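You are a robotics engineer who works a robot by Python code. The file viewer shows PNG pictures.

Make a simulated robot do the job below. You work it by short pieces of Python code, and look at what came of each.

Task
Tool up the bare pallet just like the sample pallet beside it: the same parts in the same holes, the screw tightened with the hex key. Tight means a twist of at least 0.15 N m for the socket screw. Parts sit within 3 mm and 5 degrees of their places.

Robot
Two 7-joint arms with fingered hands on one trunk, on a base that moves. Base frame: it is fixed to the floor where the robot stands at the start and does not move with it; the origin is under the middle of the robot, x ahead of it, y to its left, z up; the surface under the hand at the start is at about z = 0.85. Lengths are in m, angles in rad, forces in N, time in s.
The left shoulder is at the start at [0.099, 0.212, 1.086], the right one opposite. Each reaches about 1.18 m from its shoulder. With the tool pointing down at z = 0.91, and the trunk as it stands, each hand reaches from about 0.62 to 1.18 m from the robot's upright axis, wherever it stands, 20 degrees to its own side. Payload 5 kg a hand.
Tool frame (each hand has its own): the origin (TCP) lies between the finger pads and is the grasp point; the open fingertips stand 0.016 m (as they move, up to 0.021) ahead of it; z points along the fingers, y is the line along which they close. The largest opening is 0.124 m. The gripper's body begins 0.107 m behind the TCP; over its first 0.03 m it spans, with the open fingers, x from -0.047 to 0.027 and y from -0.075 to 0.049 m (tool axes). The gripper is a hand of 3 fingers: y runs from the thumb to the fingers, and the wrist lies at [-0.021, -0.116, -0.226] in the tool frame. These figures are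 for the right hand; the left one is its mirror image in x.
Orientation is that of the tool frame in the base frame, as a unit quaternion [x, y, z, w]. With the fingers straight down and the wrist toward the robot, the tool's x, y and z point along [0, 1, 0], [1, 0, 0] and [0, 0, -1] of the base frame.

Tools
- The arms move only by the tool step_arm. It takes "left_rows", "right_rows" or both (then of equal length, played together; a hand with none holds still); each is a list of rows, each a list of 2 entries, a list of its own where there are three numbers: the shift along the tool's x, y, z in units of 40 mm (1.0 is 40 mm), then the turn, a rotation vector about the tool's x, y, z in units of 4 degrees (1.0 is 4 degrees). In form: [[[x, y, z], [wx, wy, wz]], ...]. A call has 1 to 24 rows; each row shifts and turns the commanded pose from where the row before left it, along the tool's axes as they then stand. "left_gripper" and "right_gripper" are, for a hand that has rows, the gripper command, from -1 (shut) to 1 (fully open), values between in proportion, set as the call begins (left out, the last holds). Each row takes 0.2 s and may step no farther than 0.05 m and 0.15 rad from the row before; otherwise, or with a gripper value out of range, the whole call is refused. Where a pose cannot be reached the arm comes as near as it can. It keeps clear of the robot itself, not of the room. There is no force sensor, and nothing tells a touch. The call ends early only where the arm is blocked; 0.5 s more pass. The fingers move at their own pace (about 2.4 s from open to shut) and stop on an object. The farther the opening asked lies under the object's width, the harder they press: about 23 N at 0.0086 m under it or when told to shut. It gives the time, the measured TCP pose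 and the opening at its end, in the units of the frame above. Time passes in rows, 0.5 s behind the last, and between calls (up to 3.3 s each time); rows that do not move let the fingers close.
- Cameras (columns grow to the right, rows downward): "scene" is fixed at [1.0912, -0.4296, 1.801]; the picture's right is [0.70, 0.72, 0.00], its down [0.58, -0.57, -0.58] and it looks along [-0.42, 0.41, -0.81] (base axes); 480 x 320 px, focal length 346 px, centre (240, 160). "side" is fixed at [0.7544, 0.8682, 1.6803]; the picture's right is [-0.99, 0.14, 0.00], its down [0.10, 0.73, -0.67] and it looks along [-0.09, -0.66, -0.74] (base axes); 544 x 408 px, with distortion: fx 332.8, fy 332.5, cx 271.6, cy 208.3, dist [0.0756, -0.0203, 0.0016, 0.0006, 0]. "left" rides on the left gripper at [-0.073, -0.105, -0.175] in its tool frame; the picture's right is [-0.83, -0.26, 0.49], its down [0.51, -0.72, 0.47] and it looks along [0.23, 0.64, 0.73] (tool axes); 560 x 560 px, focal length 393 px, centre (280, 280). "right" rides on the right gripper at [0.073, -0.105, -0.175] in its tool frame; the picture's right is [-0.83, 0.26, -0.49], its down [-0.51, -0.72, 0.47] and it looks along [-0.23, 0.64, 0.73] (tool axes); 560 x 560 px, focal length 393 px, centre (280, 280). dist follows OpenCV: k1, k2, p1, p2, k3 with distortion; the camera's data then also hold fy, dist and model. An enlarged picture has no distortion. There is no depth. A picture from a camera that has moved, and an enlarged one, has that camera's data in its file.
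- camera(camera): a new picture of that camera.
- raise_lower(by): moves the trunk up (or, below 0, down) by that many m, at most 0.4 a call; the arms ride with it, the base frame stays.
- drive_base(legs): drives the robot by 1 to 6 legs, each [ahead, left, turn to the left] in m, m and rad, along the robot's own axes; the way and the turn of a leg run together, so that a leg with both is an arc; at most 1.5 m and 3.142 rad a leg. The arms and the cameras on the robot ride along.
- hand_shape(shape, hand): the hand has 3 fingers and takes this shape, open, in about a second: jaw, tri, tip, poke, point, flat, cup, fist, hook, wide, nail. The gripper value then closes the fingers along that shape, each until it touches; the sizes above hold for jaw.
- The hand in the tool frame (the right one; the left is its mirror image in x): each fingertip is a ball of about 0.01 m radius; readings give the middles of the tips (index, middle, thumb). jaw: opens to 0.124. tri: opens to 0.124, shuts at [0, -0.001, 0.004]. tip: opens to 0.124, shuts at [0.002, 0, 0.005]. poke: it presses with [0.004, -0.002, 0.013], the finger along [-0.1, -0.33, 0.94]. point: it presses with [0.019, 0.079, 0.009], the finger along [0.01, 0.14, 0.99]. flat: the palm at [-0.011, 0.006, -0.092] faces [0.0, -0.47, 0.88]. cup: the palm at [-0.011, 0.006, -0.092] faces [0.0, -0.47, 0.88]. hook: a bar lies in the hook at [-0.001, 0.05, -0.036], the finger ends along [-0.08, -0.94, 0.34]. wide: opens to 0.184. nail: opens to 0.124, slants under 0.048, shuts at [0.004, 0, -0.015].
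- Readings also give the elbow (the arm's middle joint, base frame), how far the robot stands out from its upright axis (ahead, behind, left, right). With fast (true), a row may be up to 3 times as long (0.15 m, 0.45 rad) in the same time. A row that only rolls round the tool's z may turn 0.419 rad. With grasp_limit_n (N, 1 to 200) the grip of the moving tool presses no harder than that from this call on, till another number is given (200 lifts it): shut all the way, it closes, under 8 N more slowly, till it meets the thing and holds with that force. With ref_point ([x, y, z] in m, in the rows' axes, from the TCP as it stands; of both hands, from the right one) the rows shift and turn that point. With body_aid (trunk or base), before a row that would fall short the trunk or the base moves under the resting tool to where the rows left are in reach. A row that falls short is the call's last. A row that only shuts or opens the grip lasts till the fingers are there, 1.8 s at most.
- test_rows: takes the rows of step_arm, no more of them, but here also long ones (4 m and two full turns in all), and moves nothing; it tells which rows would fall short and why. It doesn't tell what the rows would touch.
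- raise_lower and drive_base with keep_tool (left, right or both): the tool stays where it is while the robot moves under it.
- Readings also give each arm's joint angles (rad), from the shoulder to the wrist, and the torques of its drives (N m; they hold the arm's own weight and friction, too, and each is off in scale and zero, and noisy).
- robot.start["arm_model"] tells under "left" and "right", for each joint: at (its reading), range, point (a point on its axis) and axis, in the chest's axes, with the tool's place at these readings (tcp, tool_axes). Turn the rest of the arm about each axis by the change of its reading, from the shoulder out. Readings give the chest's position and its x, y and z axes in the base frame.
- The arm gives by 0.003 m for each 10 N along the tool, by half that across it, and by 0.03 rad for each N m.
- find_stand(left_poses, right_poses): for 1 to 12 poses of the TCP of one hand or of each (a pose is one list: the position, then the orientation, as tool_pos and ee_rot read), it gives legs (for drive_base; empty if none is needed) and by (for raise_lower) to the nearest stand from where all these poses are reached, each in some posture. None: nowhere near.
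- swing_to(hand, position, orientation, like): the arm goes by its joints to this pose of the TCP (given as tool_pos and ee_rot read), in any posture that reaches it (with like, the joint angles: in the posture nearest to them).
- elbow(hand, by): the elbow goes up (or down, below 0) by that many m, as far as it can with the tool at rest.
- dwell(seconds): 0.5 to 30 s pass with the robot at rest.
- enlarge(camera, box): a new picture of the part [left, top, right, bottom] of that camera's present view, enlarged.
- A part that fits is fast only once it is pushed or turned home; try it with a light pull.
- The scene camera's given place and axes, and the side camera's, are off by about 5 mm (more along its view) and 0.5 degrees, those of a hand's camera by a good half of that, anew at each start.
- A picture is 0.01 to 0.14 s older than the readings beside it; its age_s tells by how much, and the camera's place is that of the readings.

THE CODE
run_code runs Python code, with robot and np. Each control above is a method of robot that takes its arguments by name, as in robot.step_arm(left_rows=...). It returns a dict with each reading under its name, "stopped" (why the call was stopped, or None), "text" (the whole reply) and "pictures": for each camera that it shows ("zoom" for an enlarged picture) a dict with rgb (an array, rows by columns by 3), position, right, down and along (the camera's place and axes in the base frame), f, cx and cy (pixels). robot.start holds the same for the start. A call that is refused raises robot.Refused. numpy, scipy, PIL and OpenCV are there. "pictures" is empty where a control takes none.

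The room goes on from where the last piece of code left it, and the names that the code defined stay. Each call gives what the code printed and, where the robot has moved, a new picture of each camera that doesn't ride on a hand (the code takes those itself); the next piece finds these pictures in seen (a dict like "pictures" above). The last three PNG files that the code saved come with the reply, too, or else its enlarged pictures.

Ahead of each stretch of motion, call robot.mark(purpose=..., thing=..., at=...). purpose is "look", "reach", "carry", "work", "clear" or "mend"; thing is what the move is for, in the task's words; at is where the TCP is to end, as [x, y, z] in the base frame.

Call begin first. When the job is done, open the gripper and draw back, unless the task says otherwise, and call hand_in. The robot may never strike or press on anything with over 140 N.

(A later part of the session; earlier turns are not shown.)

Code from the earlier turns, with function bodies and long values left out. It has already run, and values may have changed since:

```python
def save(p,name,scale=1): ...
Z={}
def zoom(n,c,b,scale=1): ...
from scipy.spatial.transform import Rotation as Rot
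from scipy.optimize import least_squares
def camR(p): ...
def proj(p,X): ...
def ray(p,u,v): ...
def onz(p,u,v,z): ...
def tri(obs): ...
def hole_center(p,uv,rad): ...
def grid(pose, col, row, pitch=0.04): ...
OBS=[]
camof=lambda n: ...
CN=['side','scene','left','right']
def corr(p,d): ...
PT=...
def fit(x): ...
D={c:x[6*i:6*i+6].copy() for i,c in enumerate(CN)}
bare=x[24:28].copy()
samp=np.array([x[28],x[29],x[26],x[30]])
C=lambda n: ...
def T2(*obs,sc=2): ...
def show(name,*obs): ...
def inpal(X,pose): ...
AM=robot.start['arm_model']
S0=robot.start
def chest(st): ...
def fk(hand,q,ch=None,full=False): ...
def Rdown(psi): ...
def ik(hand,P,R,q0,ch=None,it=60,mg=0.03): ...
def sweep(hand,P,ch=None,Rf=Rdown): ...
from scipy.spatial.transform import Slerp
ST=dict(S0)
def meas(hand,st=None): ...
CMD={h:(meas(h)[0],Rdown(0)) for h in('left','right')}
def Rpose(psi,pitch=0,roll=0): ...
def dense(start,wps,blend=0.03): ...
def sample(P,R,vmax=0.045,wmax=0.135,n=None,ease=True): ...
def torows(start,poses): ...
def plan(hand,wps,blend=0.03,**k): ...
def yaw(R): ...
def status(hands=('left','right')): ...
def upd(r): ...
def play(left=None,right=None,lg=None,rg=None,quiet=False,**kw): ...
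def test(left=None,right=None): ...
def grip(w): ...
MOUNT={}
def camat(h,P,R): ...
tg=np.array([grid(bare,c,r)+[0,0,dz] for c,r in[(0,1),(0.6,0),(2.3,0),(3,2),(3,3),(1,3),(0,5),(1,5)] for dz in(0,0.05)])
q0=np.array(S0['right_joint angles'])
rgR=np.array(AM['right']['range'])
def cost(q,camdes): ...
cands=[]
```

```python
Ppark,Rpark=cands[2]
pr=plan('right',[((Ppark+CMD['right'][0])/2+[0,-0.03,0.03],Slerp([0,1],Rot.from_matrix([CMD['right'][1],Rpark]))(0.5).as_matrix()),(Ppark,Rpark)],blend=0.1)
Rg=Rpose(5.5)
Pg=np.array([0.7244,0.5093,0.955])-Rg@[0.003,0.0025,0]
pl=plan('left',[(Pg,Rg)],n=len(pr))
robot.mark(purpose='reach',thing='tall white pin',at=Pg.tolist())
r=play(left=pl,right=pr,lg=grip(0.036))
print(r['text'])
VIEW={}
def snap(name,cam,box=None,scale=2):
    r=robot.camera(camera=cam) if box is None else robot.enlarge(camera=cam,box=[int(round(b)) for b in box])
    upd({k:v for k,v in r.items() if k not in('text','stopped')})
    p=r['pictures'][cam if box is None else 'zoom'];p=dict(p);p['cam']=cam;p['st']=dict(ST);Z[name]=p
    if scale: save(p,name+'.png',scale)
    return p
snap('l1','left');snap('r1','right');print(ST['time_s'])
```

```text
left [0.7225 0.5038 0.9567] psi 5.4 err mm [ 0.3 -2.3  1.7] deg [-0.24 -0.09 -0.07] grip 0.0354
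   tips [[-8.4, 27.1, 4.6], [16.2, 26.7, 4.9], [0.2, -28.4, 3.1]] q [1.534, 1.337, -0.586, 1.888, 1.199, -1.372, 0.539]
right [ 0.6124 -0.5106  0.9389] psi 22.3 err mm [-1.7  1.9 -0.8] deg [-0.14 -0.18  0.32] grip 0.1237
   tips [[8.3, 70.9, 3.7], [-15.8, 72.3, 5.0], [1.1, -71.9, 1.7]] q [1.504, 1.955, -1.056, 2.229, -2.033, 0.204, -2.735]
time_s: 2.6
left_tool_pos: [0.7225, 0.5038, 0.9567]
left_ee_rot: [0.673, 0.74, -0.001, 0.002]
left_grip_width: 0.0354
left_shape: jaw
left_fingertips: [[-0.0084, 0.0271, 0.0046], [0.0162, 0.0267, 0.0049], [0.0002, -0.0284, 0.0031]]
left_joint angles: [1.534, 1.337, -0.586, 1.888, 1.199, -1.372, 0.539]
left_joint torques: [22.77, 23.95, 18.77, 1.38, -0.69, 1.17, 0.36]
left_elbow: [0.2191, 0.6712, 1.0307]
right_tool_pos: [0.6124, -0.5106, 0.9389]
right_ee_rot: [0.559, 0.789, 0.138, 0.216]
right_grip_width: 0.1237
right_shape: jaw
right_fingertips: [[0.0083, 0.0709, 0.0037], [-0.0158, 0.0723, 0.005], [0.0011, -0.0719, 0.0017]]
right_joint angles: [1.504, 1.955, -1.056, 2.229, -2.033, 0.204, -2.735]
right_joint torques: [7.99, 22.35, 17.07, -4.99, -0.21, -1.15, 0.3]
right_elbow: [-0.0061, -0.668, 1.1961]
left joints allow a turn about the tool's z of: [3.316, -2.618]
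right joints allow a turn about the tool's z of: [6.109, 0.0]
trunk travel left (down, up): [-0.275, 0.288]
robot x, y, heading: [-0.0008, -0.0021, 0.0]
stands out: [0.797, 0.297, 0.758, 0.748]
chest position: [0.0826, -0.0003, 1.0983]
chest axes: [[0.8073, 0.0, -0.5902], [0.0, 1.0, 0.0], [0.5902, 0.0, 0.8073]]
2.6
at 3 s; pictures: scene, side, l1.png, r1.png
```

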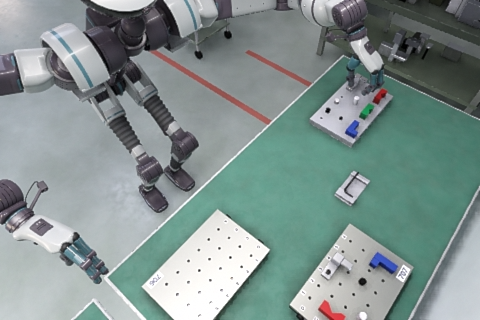

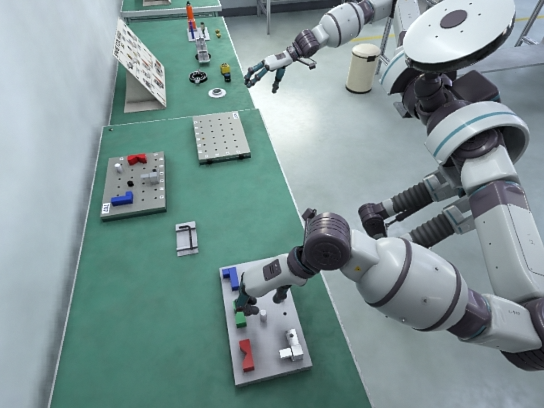

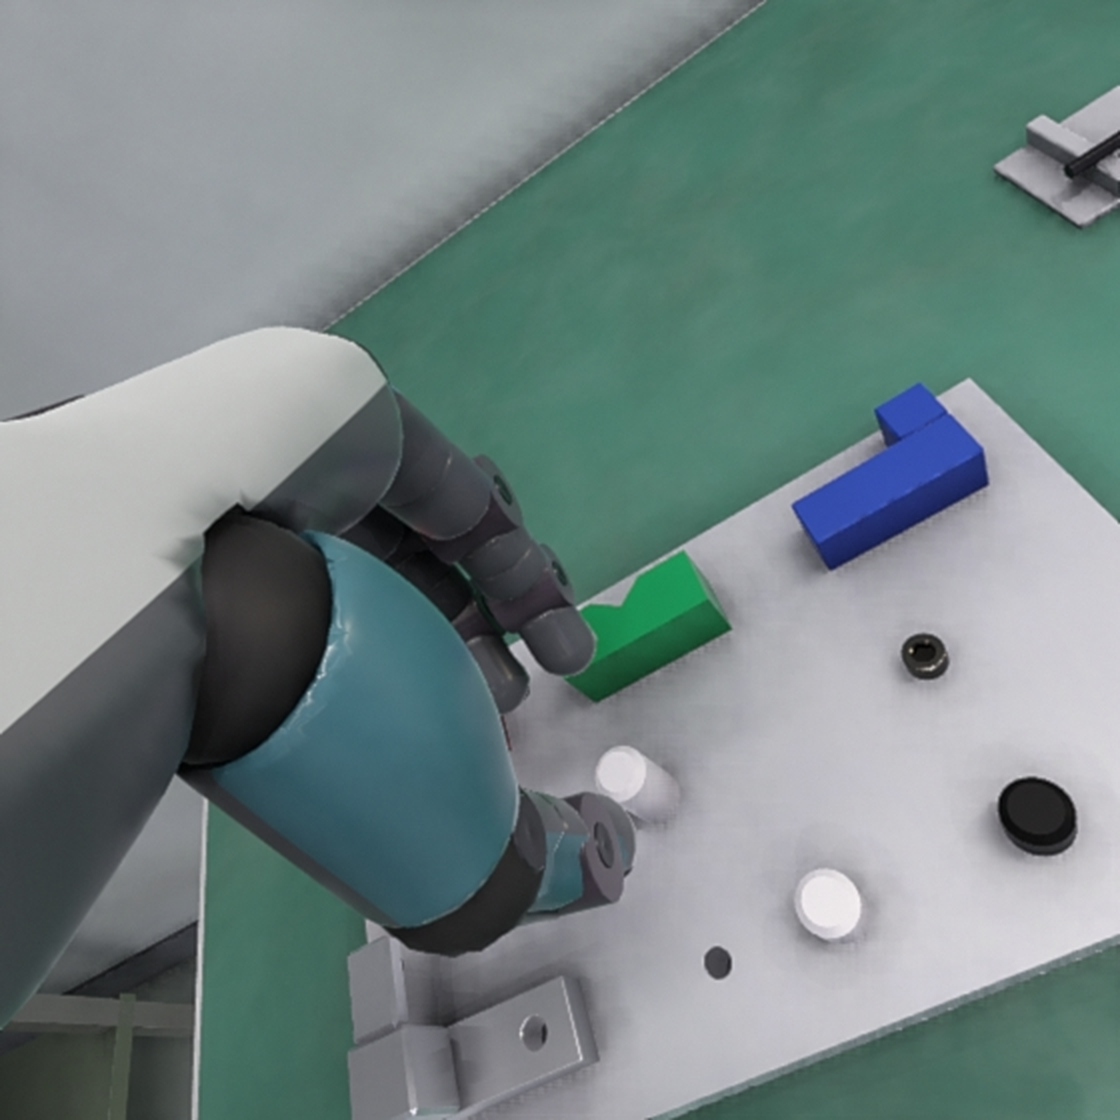

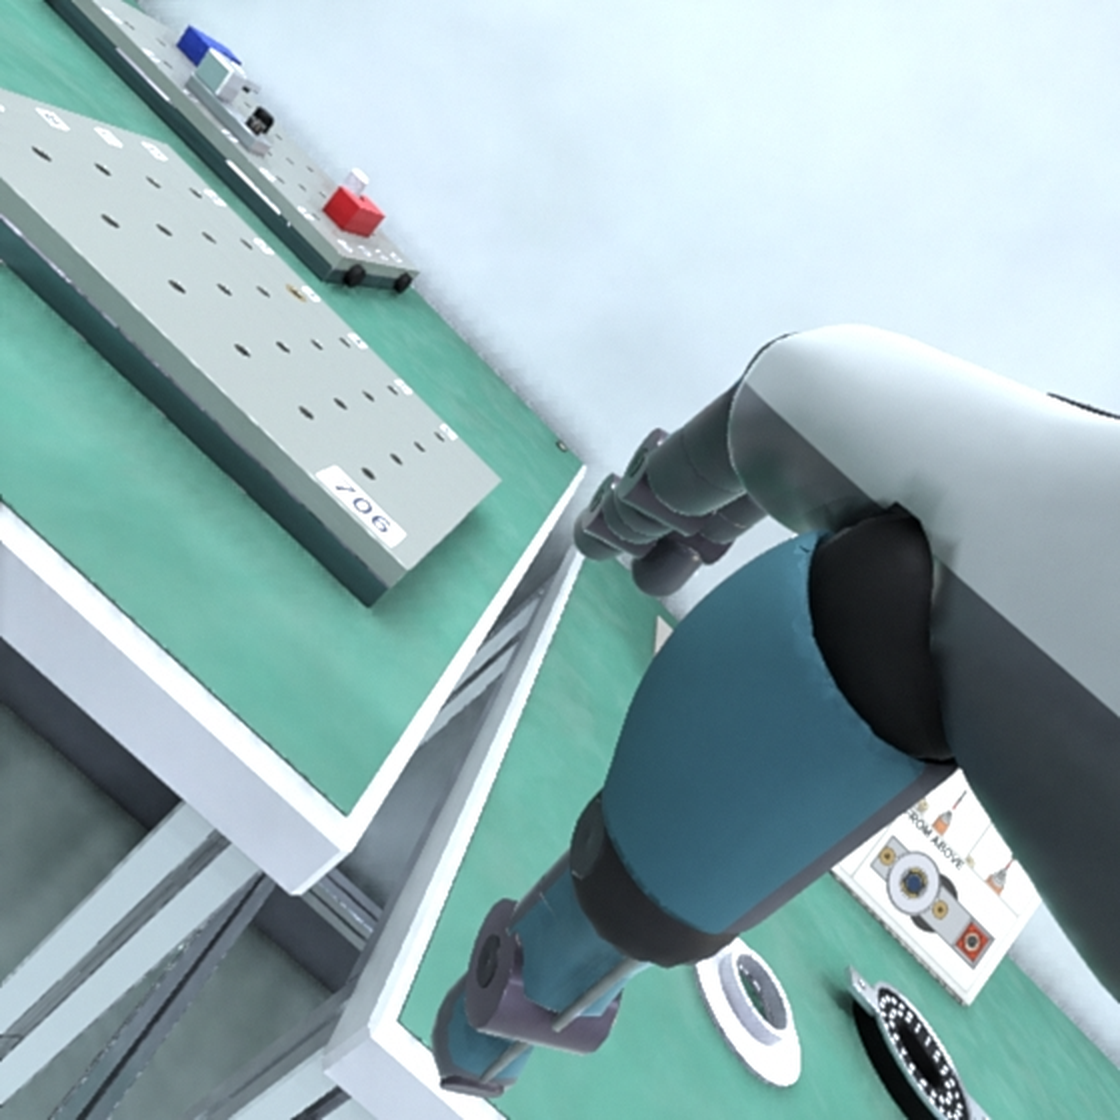

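```python
r=robot.camera(camera='left');print(r['text']);print({k:v for k,v in r['pictures']['left'].items() if k!='rgb'})
print({k:v for k,v in Z['l1'].items() if k not in('rgb','st')})
print(camat('left',*meas('left')))
def CC(n):
    p=Z[n];return corr(p,D[p.get('cam') or camof(n)])
for n,X in dict(tall=[0.7244,0.5093,0.9062],black=[0.679,0.404,0.8899],short=[0.6734,0.4638,0.8902],screw=[0.7338,0.4096,0.8831],h2=[0.6701,0.5044,0.8745],clh=[0.6641,0.5643,0.8868]).items():
    print(n,proj(CC('l1'),np.array(X))*2)
snap('l1a','left',[280,350,460,530]);snap('l1b','left',[380,180,560,360])
```

```text
taken
{'position': array([0.6238, 0.4231, 1.1309]), 'right': array([-0.1814, -0.8518, -0.4913]), 'down': array([-0.7667,  0.4354, -0.4719]), 'along': array([ 0.6159,  0.2911, -0.7321]), 'f': 393.2, 'cx': 280.0, 'cy': 280.0, 'age_s': 0.029}
{'position': array([0.6238, 0.4231, 1.1309]), 'right': array([-0.1814, -0.8518, -0.4913]), 'down': array([-0.7667,  0.4354, -0.4719]), 'along': array([ 0.6159,  0.2911, -0.7321]), 'f': 393.2, 'cx': 280.0, 'cy': 280.0, 'age_s': 0.029, 'cam': 'left'}
{'position': array([0.6246, 0.4211, 1.1316]), 'right': array([-0.1806, -0.8543, -0.4874]), 'down': array([-0.7663,  0.4329, -0.4747]), 'along': array([ 0.6165,  0.2877, -0.7329]), 'f': 393.2, 'cx': 280, 'cy': 280}
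tall [[620.1631 770.2853]]
black [[1039.6554  805.6935]]
short [[829.6335 898.4996]]
screw [[924.6225 648.9974]]
h2 [[719.7014 958.912 ]]
clh [[ 536.8121 1030.7886]]
at 3 s; pictures: l1a.png, l1b.png
```

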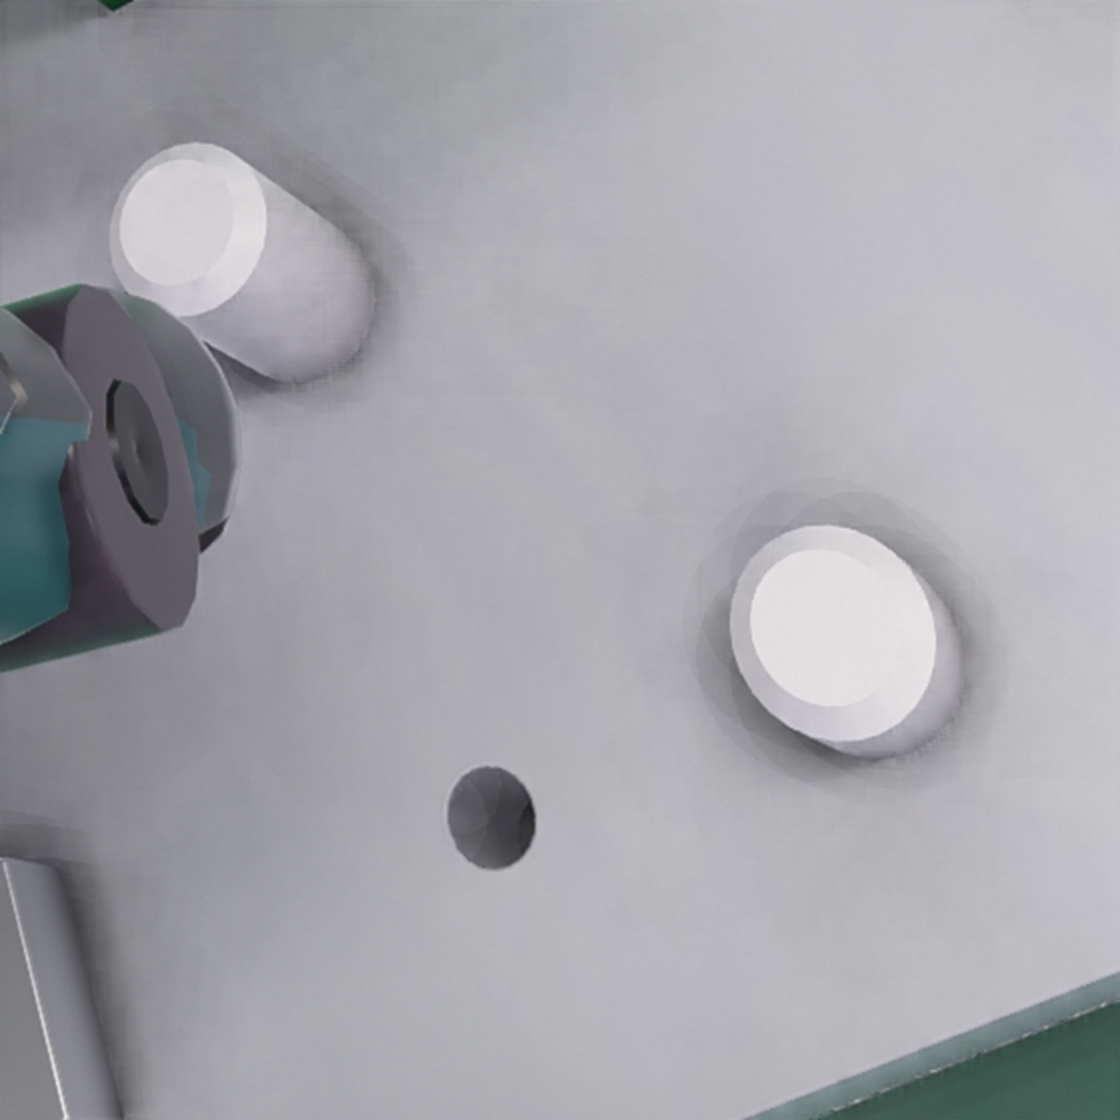

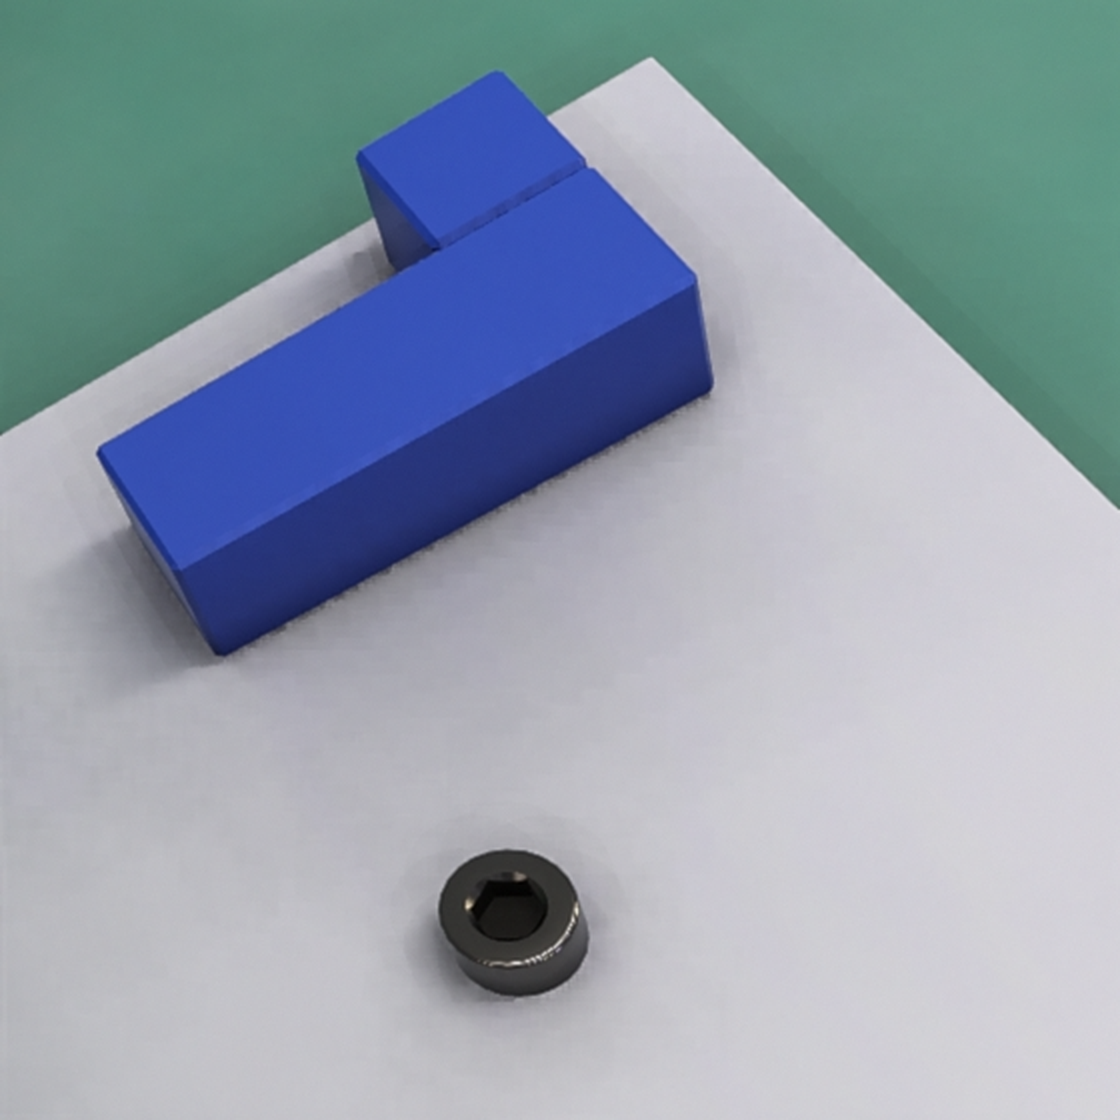

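```python
def handpose(p,h=None):
    h=h or p['cam'];t,M=MOUNT[h];R=camR(p).T@M;return p['position']-R@t,R
r=robot.test_rows(left_rows=[[[0,0,0],[0,0,0]]]);print(r.keys(),r['text'],r['pictures'].keys())
for h,n in(('left','l1'),('right','r1')):
    P,R=handpose(Z[n]);print(h,P,(P-CMD[h][0])*1000,np.degrees(Rot.from_matrix(R@CMD[h][1].T).as_rotvec()))
snap('l1c','left',[460,350,560,450]);snap('r1a','right',[0,50,140,190]);snap('r1b','right',[100,120,240,260])
```

```text
dict_keys(['stopped', 'text', 'every row is in reach', 'left fingertips at the last pose, as now bent (base frame)', 'pictures']) every row is in reach
left fingertips at the last pose, as now bent (base frame): [[0.75, 0.501, 0.951], [0.747, 0.524, 0.951], [0.694, 0.503, 0.953]] dict_keys([])
left [0.7215 0.5067 0.9563] [-0.6717  0.5762  1.2637] [ 0.0391 -0.0353 -0.0884]
right [ 0.6124 -0.5107  0.9393] [-1.6933  1.7538 -0.3183] [ 0.0006 -0.0457  0.3746]
at 3 s; pictures: scene, side, l1c.png, r1a.png, r1b.png
```

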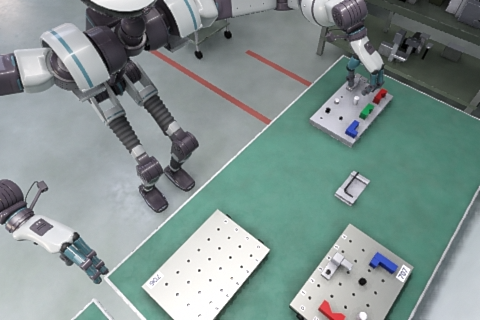

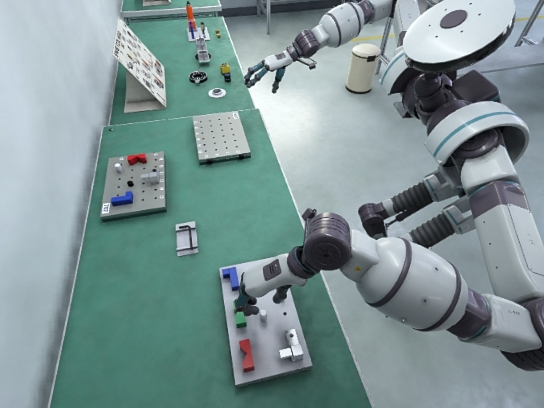

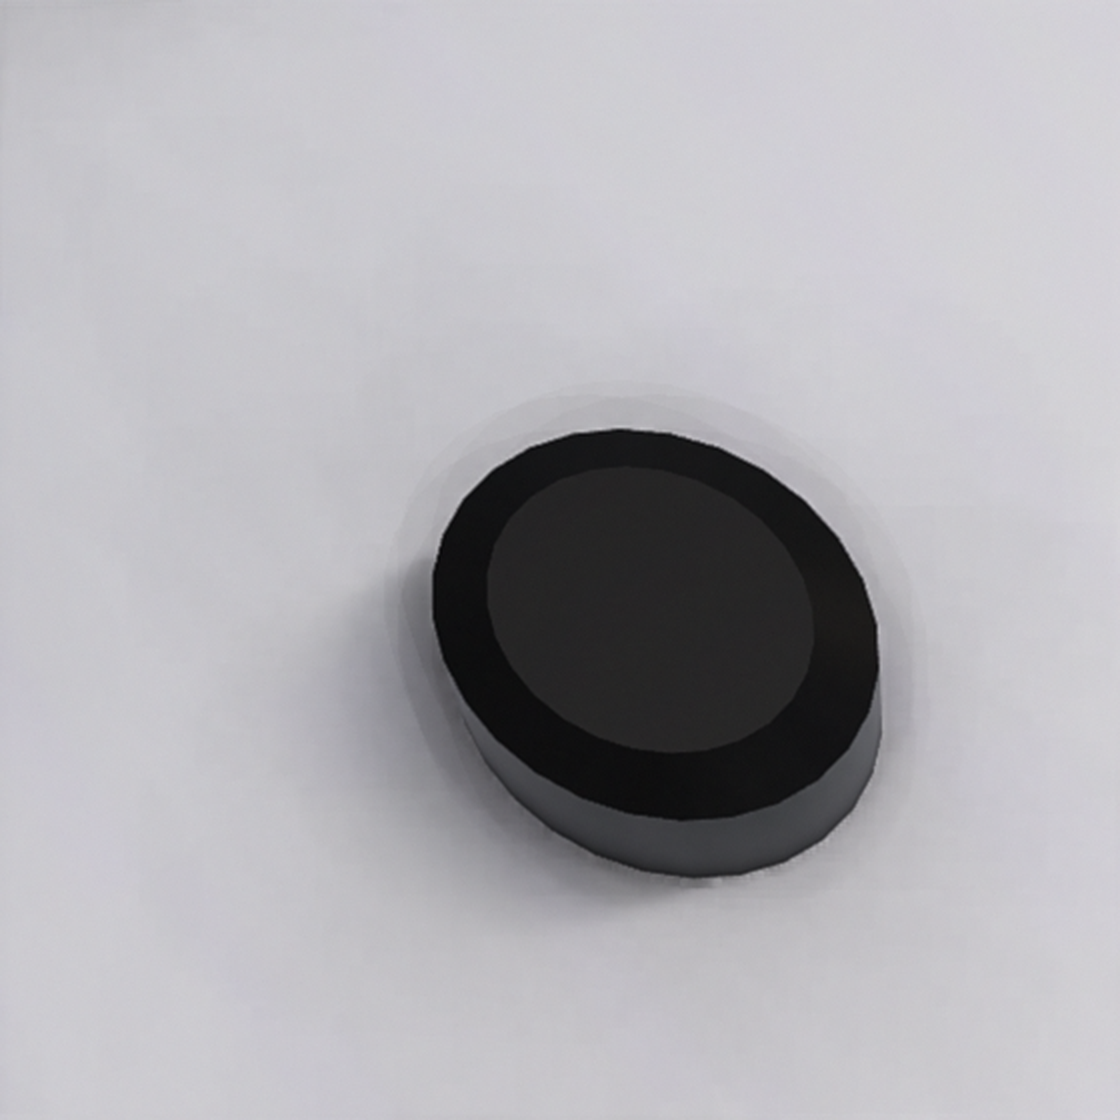

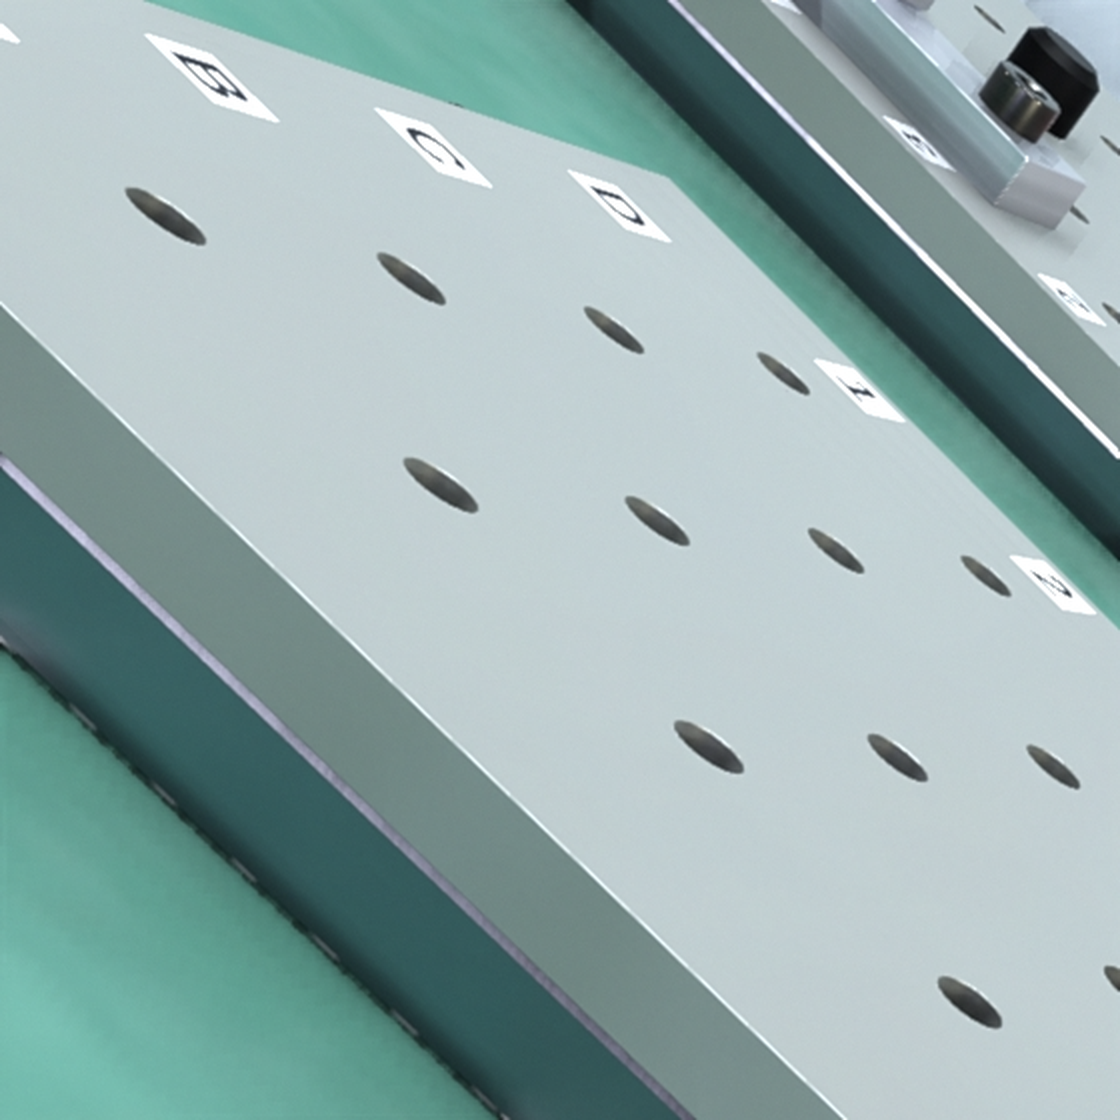

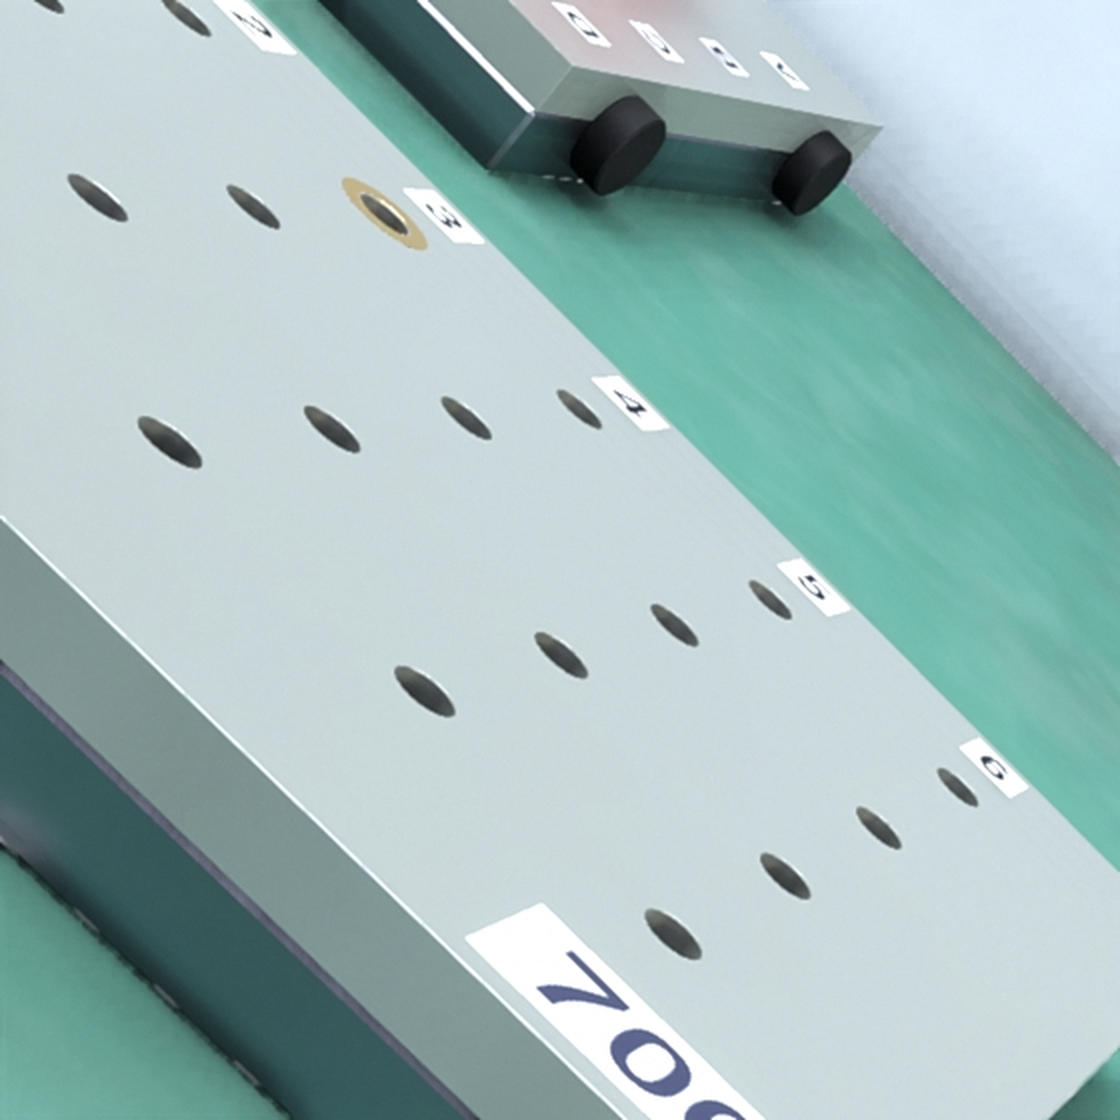

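```python
for n in Z:
    if 'cam' not in Z[n]:
        Z[n]=dict(Z[n]);Z[n]['cam']=camof(n)
BO=[(n,(pl,c,r),uv,0.4) for n,pl,c,r,uv in OBS]
for k,ob in PT.items():
    for n,u,v in ob:BO.append((n,k,np.array([u,v]),0.8))
def addpt(k,*obs,sig=0.8):
    for n,u,v in obs:BO.append((n,k,np.array([u,v])/2,sig))
addpt('h1',('d_t1',778.5,197));addpt('h2',('s_t1',184,345.5),('l1a',491.5,818))
addpt('tc1',('d_t1',885,52));addpt('tc2',('d_t1',58,213),('l1b',652,57));addpt('tc3',('s_t1',843,333))
addpt('tall',('d_tray',534,373),('s_t1',377,353),('l1a',178,222))
addpt('short',('d_t1',898,593),('s_t1',121,382),('l1a',825,627))
addpt('black',('d_t1',824,322),('l_tray',551,797),('l1c',650,609))
addpt('screw',('d_t1',552,399),('l_tray',453,559),('s_t1',174,607),('l1b',508,905))
addpt('clamphole',('d_t2',863,245),('s_t1',298,207));addpt('clamphole',('l1',534,1032),sig=0.5)
def vid(n): return (Z[n]['cam'],tuple(np.round(Z[n]['position'],4)),tuple(np.round(Z[n]['along'],4)))
VC={};XP={}
def CC(n):
    p=Z[n];return corr(p,D[p['cam']]+VC.get(vid(n),0))
def addholes(n,pl='bare',skip=(),tol=4,sig=0.4):
    p=CC(n);cnt=0;dd=[]
    for c in range(4):
        for r in range(6):
            if (c,r) in skip or (c,r)==(3,2):continue
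            X=grid(bare if pl=='bare' else samp,c,r);q=proj(p,X)[0];dep=(X-p['position'])@p['along']
            if dep<0.05:continue
            h=hole_center(p,q,0.0046*p['f']/dep/max(0.75,dep/np.linalg.norm(X-p['position'])))
            if h is not None and np.linalg.norm(h[0]-q)<tol:
                BO.append((n,(pl,c,r),h[0],sig));cnt+=1;dd.append(h[0]-q)
    print(n,'holes',cnt,np.mean(dd,0) if cnt else '')
def bundle(verbose=True):
    global bare,samp,trayz
    names=sorted({k for n,k,_,_ in BO if isinstance(k,str)})
    views=sorted({vid(n) for n,_,_,_ in BO if Z[n]['cam'] in('left','right')})
    pics=sorted({n for n,_,_,_ in BO})
    for k in names:
        if k not in XP:XP[k]=tri([(CC(n),*uv) for n,kk,uv,_ in BO if kk==k])[0]
    x0=np.r_[np.concatenate([D[c] for c in CN]),bare,samp[[0,1,3]],0.8745,np.concatenate([XP[k] for k in names]),np.concatenate([VC.get(v,np.zeros(6)) for v in views])]
    o=32+3*len(names)
    grp={n:[b for b in BO if b[0]==n] for n in pics};vi={n:(views.index(vid(n)) if vid(n) in views else None) for n in pics}
    def f(x):
        out=[];b=x[24:28];s=np.array([x[28],x[29],x[26],x[30]])
        for n in pics:
            d=x[6*CN.index(Z[n]['cam']):][:6].copy()
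            if vi[n] is not None:d+=x[o+6*vi[n]:][:6]
            p=corr(Z[n],d)
            X=np.array([x[32+3*names.index(k):][:3] if isinstance(k,str) else grid(b if k[0]=='bare' else s,k[1],k[2]) for _,k,_,_ in grp[n]])
            out.append(((proj(p,X)-np.array([g[2] for g in grp[n]]))/np.array([g[3] for g in grp[n]])[:,None]).ravel())
        for i,c in enumerate(CN):
            k=1 if c in('side','scene') else 0.55
            out.append(x[6*i:6*i+6]/(np.array([.003,.003,.005,.005,.005,.005])*k))
        out.append(np.array([(x[32+3*names.index(k)+2]-x[31])/0.0001 for k in('h1','h2','tc1','tc2','tc3')]))
        out.append(x[o:]/np.tile([.0003]*3+[.001]*3,len(views)))
        return np.concatenate(out)
    s=least_squares(f,x0,x_scale=0.001,loss='soft_l1',f_scale=2);x=s.x
    sd=np.sqrt(np.diag(np.linalg.inv(s.jac.T@s.jac)))
    for i,c in enumerate(CN):D[c]=x[6*i:6*i+6].copy()
    bare=x[24:28].copy();samp=np.array([x[28],x[29],x[26],x[30]]);trayz=x[31]
    for i,k in enumerate(names):XP[k]=x[32+3*i:35+3*i].copy()
    for i,v in enumerate(views):VC[v]=x[o+6*i:o+6*i+6].copy()
    print('rms %.2f'%np.sqrt(np.mean(s.fun**2)),'bare',bare,np.degrees(bare[3]).round(2),'sd',sd[24:28],'trayz %.4f'%trayz)
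    if verbose:
        for i,c in enumerate(CN):print(c,D[c],sd[6*i:6*i+6])
        for v in views:print(v[:2],(VC[v]*1000).round(2))
        for k in names:print(k,XP[k])
snap('r1c','right',[130,170,240,280],0)
for n in('r1a','r1b'):addholes(n,tol=9)
zoom('s_bare2','scene',[140,205,275,320],1);Z['s_bare2']=dict(Z['s_bare2'],cam='scene');addholes('s_bare2')
bundle()
```

```text
r1a holes 9 [-3.2217  0.2524]
r1b holes 11 [-2.3523  0.9061]
s_bare2 961.6 330.4 -125.2 (320, 480, 3)
s_bare2 holes 16 [-0.0569  0.1355]
rms 0.32 bare [ 0.7465 -0.1885  0.878   0.1021] 5.85 sd [0.0009 0.0011 0.001  0.0012] trayz 0.8741
side [ 0.0022 -0.0021  0.005  -0.0022 -0.0023 -0.0015] [0.0016 0.0014 0.001  0.0006 0.001  0.001 ]
scene [ 0.0004  0.0021  0.0059  0.0015 -0.0072 -0.0006] [0.0017 0.0014 0.0012 0.0013 0.0014 0.0012]
left [ 0.001  -0.0013 -0.0003  0.0006 -0.0016 -0.0018] [0.0011 0.0011 0.0012 0.0014 0.0015 0.0013]
right [-0.0009 -0.0005  0.0018 -0.003  -0.0034  0.0054] [0.0012 0.0008 0.001  0.0011 0.0011 0.0009]
('left', (np.float64(0.5144), np.float64(0.2592), np.float64(1.3227))) [-0.18  0.11 -0.05 -0.08 -0.39  0.43]
('left', (np.float64(0.6238), np.float64(0.4231), np.float64(1.1309))) [ 0.22 -0.15  0.05  0.16  0.17 -0.69]
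('right', (np.float64(0.4179), np.float64(-0.4739), np.float64(1.0296))) [ 0.04 -0.1   0.04  0.08  0.39  0.38]
('right', (np.float64(0.5806), np.float64(-0.1608), np.float64(1.2762))) [-0.07  0.08 -0.01 -0.45 -0.83  0.14]
black [0.6791 0.4035 0.8896]
clamphole [0.6643 0.5633 0.8867]
h1 [0.6829 0.3639 0.8741]
h2 [0.6697 0.5035 0.8741]
screw [0.7339 0.4087 0.8828]
short [0.6735 0.4634 0.8902]
tall [0.7246 0.5084 0.9063]
tc1 [0.6559 0.3317 0.8741]
tc2 [0.8299 0.3475 0.8741]
tc3 [0.8018 0.6469 0.8741]
at 3 s; pictures: s_bare2.png
```

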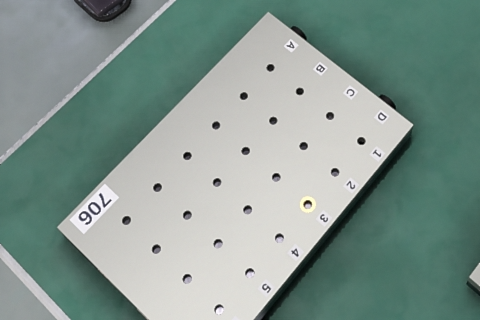

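```python
def rest(h='left'):
    p=robot.camera(camera=h)['pictures'][h];return handpose(p,h)
def rebase(h='left',rot=True):
    P,R=rest(h);print('rebase',h,((P-CMD[h][0])*1000).round(2),np.degrees(Rot.from_matrix(R@CMD[h][1].T).as_rotvec()).round(2));CMD[h]=(P,R if rot else CMD[h][1])
def hold(h='left',n=1): return [CMD[h]]*n
rebase('left',False);rebase('right')
Pg=np.array([*XP['tall'][:2],0.9005])-Rg@[0.003,0.002,0]
robot.mark(purpose='reach',thing='tall white pin',at=Pg.tolist())
play(left=plan('left',[(Pg,Rg)],vmax=0.02))
play(left=hold(),lg=-1,grasp_limit_n=12)
P,R=rest();print(P,(P-CMD['left'][0])*1000)
snap('l2','left',[190,270,370,450]);snap('d2','side',[235,285,295,335])
```

```text
rebase left [-0.67  0.58  1.26] [ 0.04 -0.04 -0.09]
rebase right [-1.69  1.75 -0.32] [ 0.   -0.05  0.37]
left [0.7232 0.5035 0.9018] psi 5.4 err mm [ 0.3 -1.7  1.3] deg [-0.15 -0.17 -0.07] grip 0.0366
   tips [[-8.4, 27.1, 4.6], [15.5, 26.9, 4.1], [0.1, -29.0, 3.7]] q [1.435, 1.36, -0.607, 1.908, 1.157, -1.26, 0.572]
left [0.724  0.5045 0.9009] psi 5.4 err mm [ 1.1 -0.7  0.4] deg [-0.08 -0.08 -0.07] grip 0.0093
   tips [[-8.9, 10.6, 4.7], [16.1, 15.5, 4.4], [0.5, -15.5, 3.6]] q [1.435, 1.358, -0.607, 1.906, 1.157, -1.26, 0.572]
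[0.7235 0.5047 0.9014] [ 0.6254 -0.5595  0.8926]
at 6 s; pictures: scene, side, l2.png, d2.png
```

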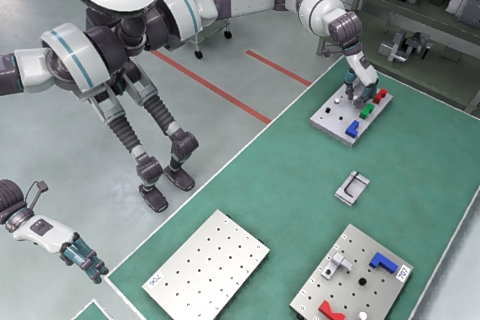

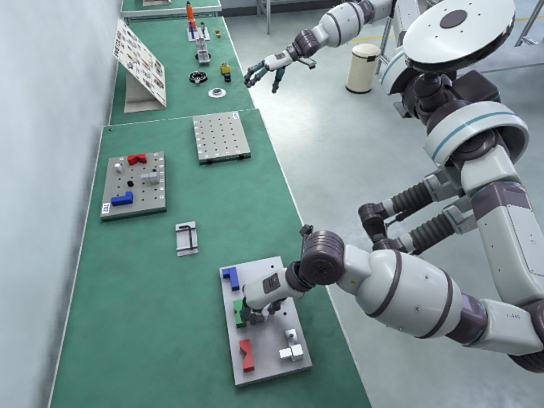

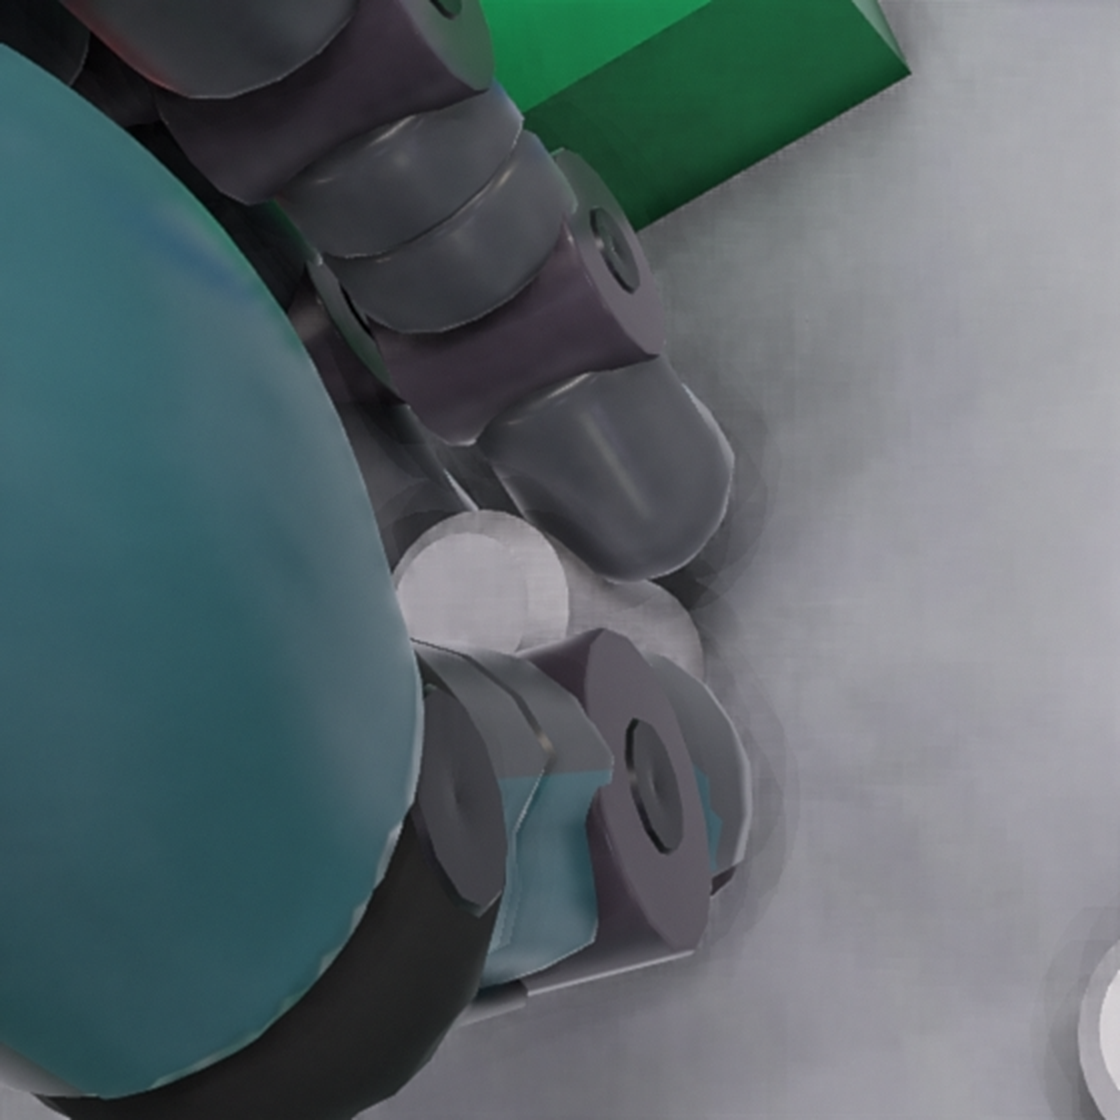

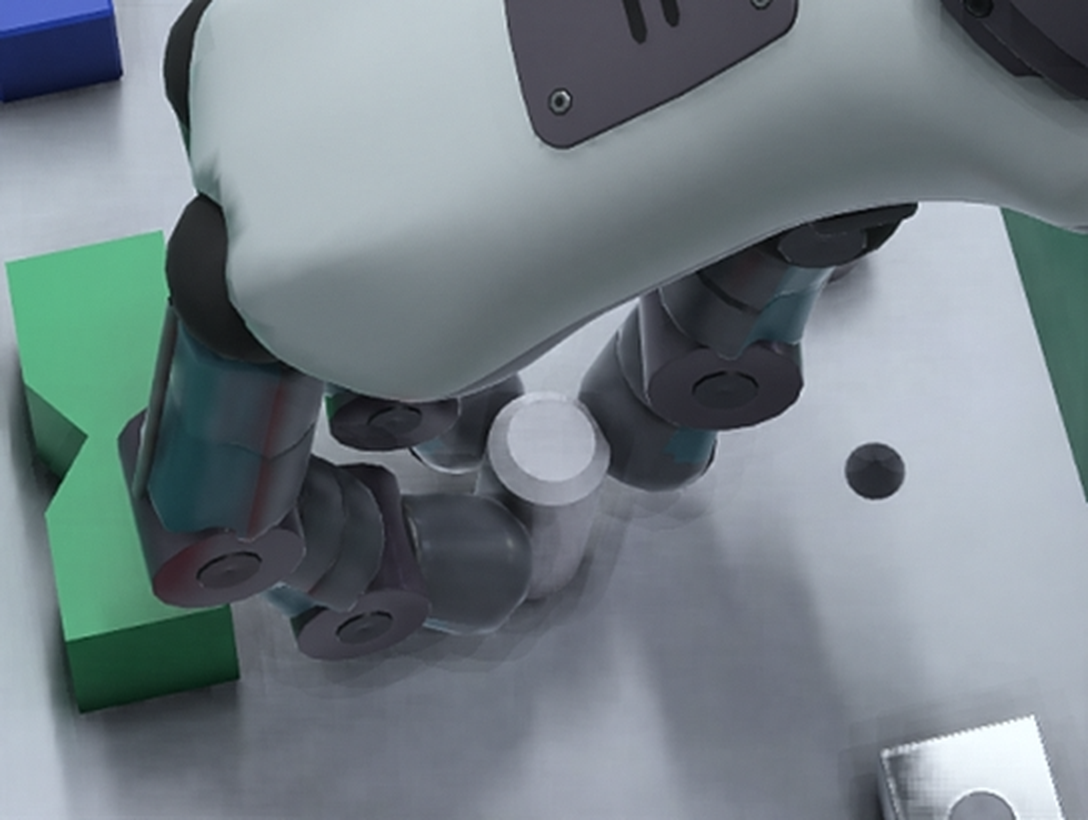

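```python
G0=rest()
robot.mark(purpose='carry',thing='tall white pin',at=(grid(bare,0,1)+[0,0,0.0265]).tolist())
play(left=plan('left',[(CMD['left'][0]+[0,0,0.05],Rg)],vmax=0.012))
P,R=rest();print(P,(P-CMD['left'][0])*1000)
snap('l3','left',[190,270,370,450]);snap('d3','side',[235,280,295,330]);snap('s3','scene',[335,70,385,110])
```

```text
left [0.723  0.5044 0.9509] psi 5.4 err mm [ 0.1 -0.8  0.4] deg [-0.23 -0.25 -0.07] grip 0.0078
   tips [[-8.9, 7.9, 5.5], [16.1, 15.5, 4.4], [-0.2, -14.1, 3.5]] q [1.51, 1.333, -0.569, 1.89, 1.19, -1.367, 0.541]
[0.7232 0.5056 0.9498] [ 0.3887  0.3873 -0.6886]
at 7 s; pictures: scene, side, l3.png, d3.png, s3.png
```

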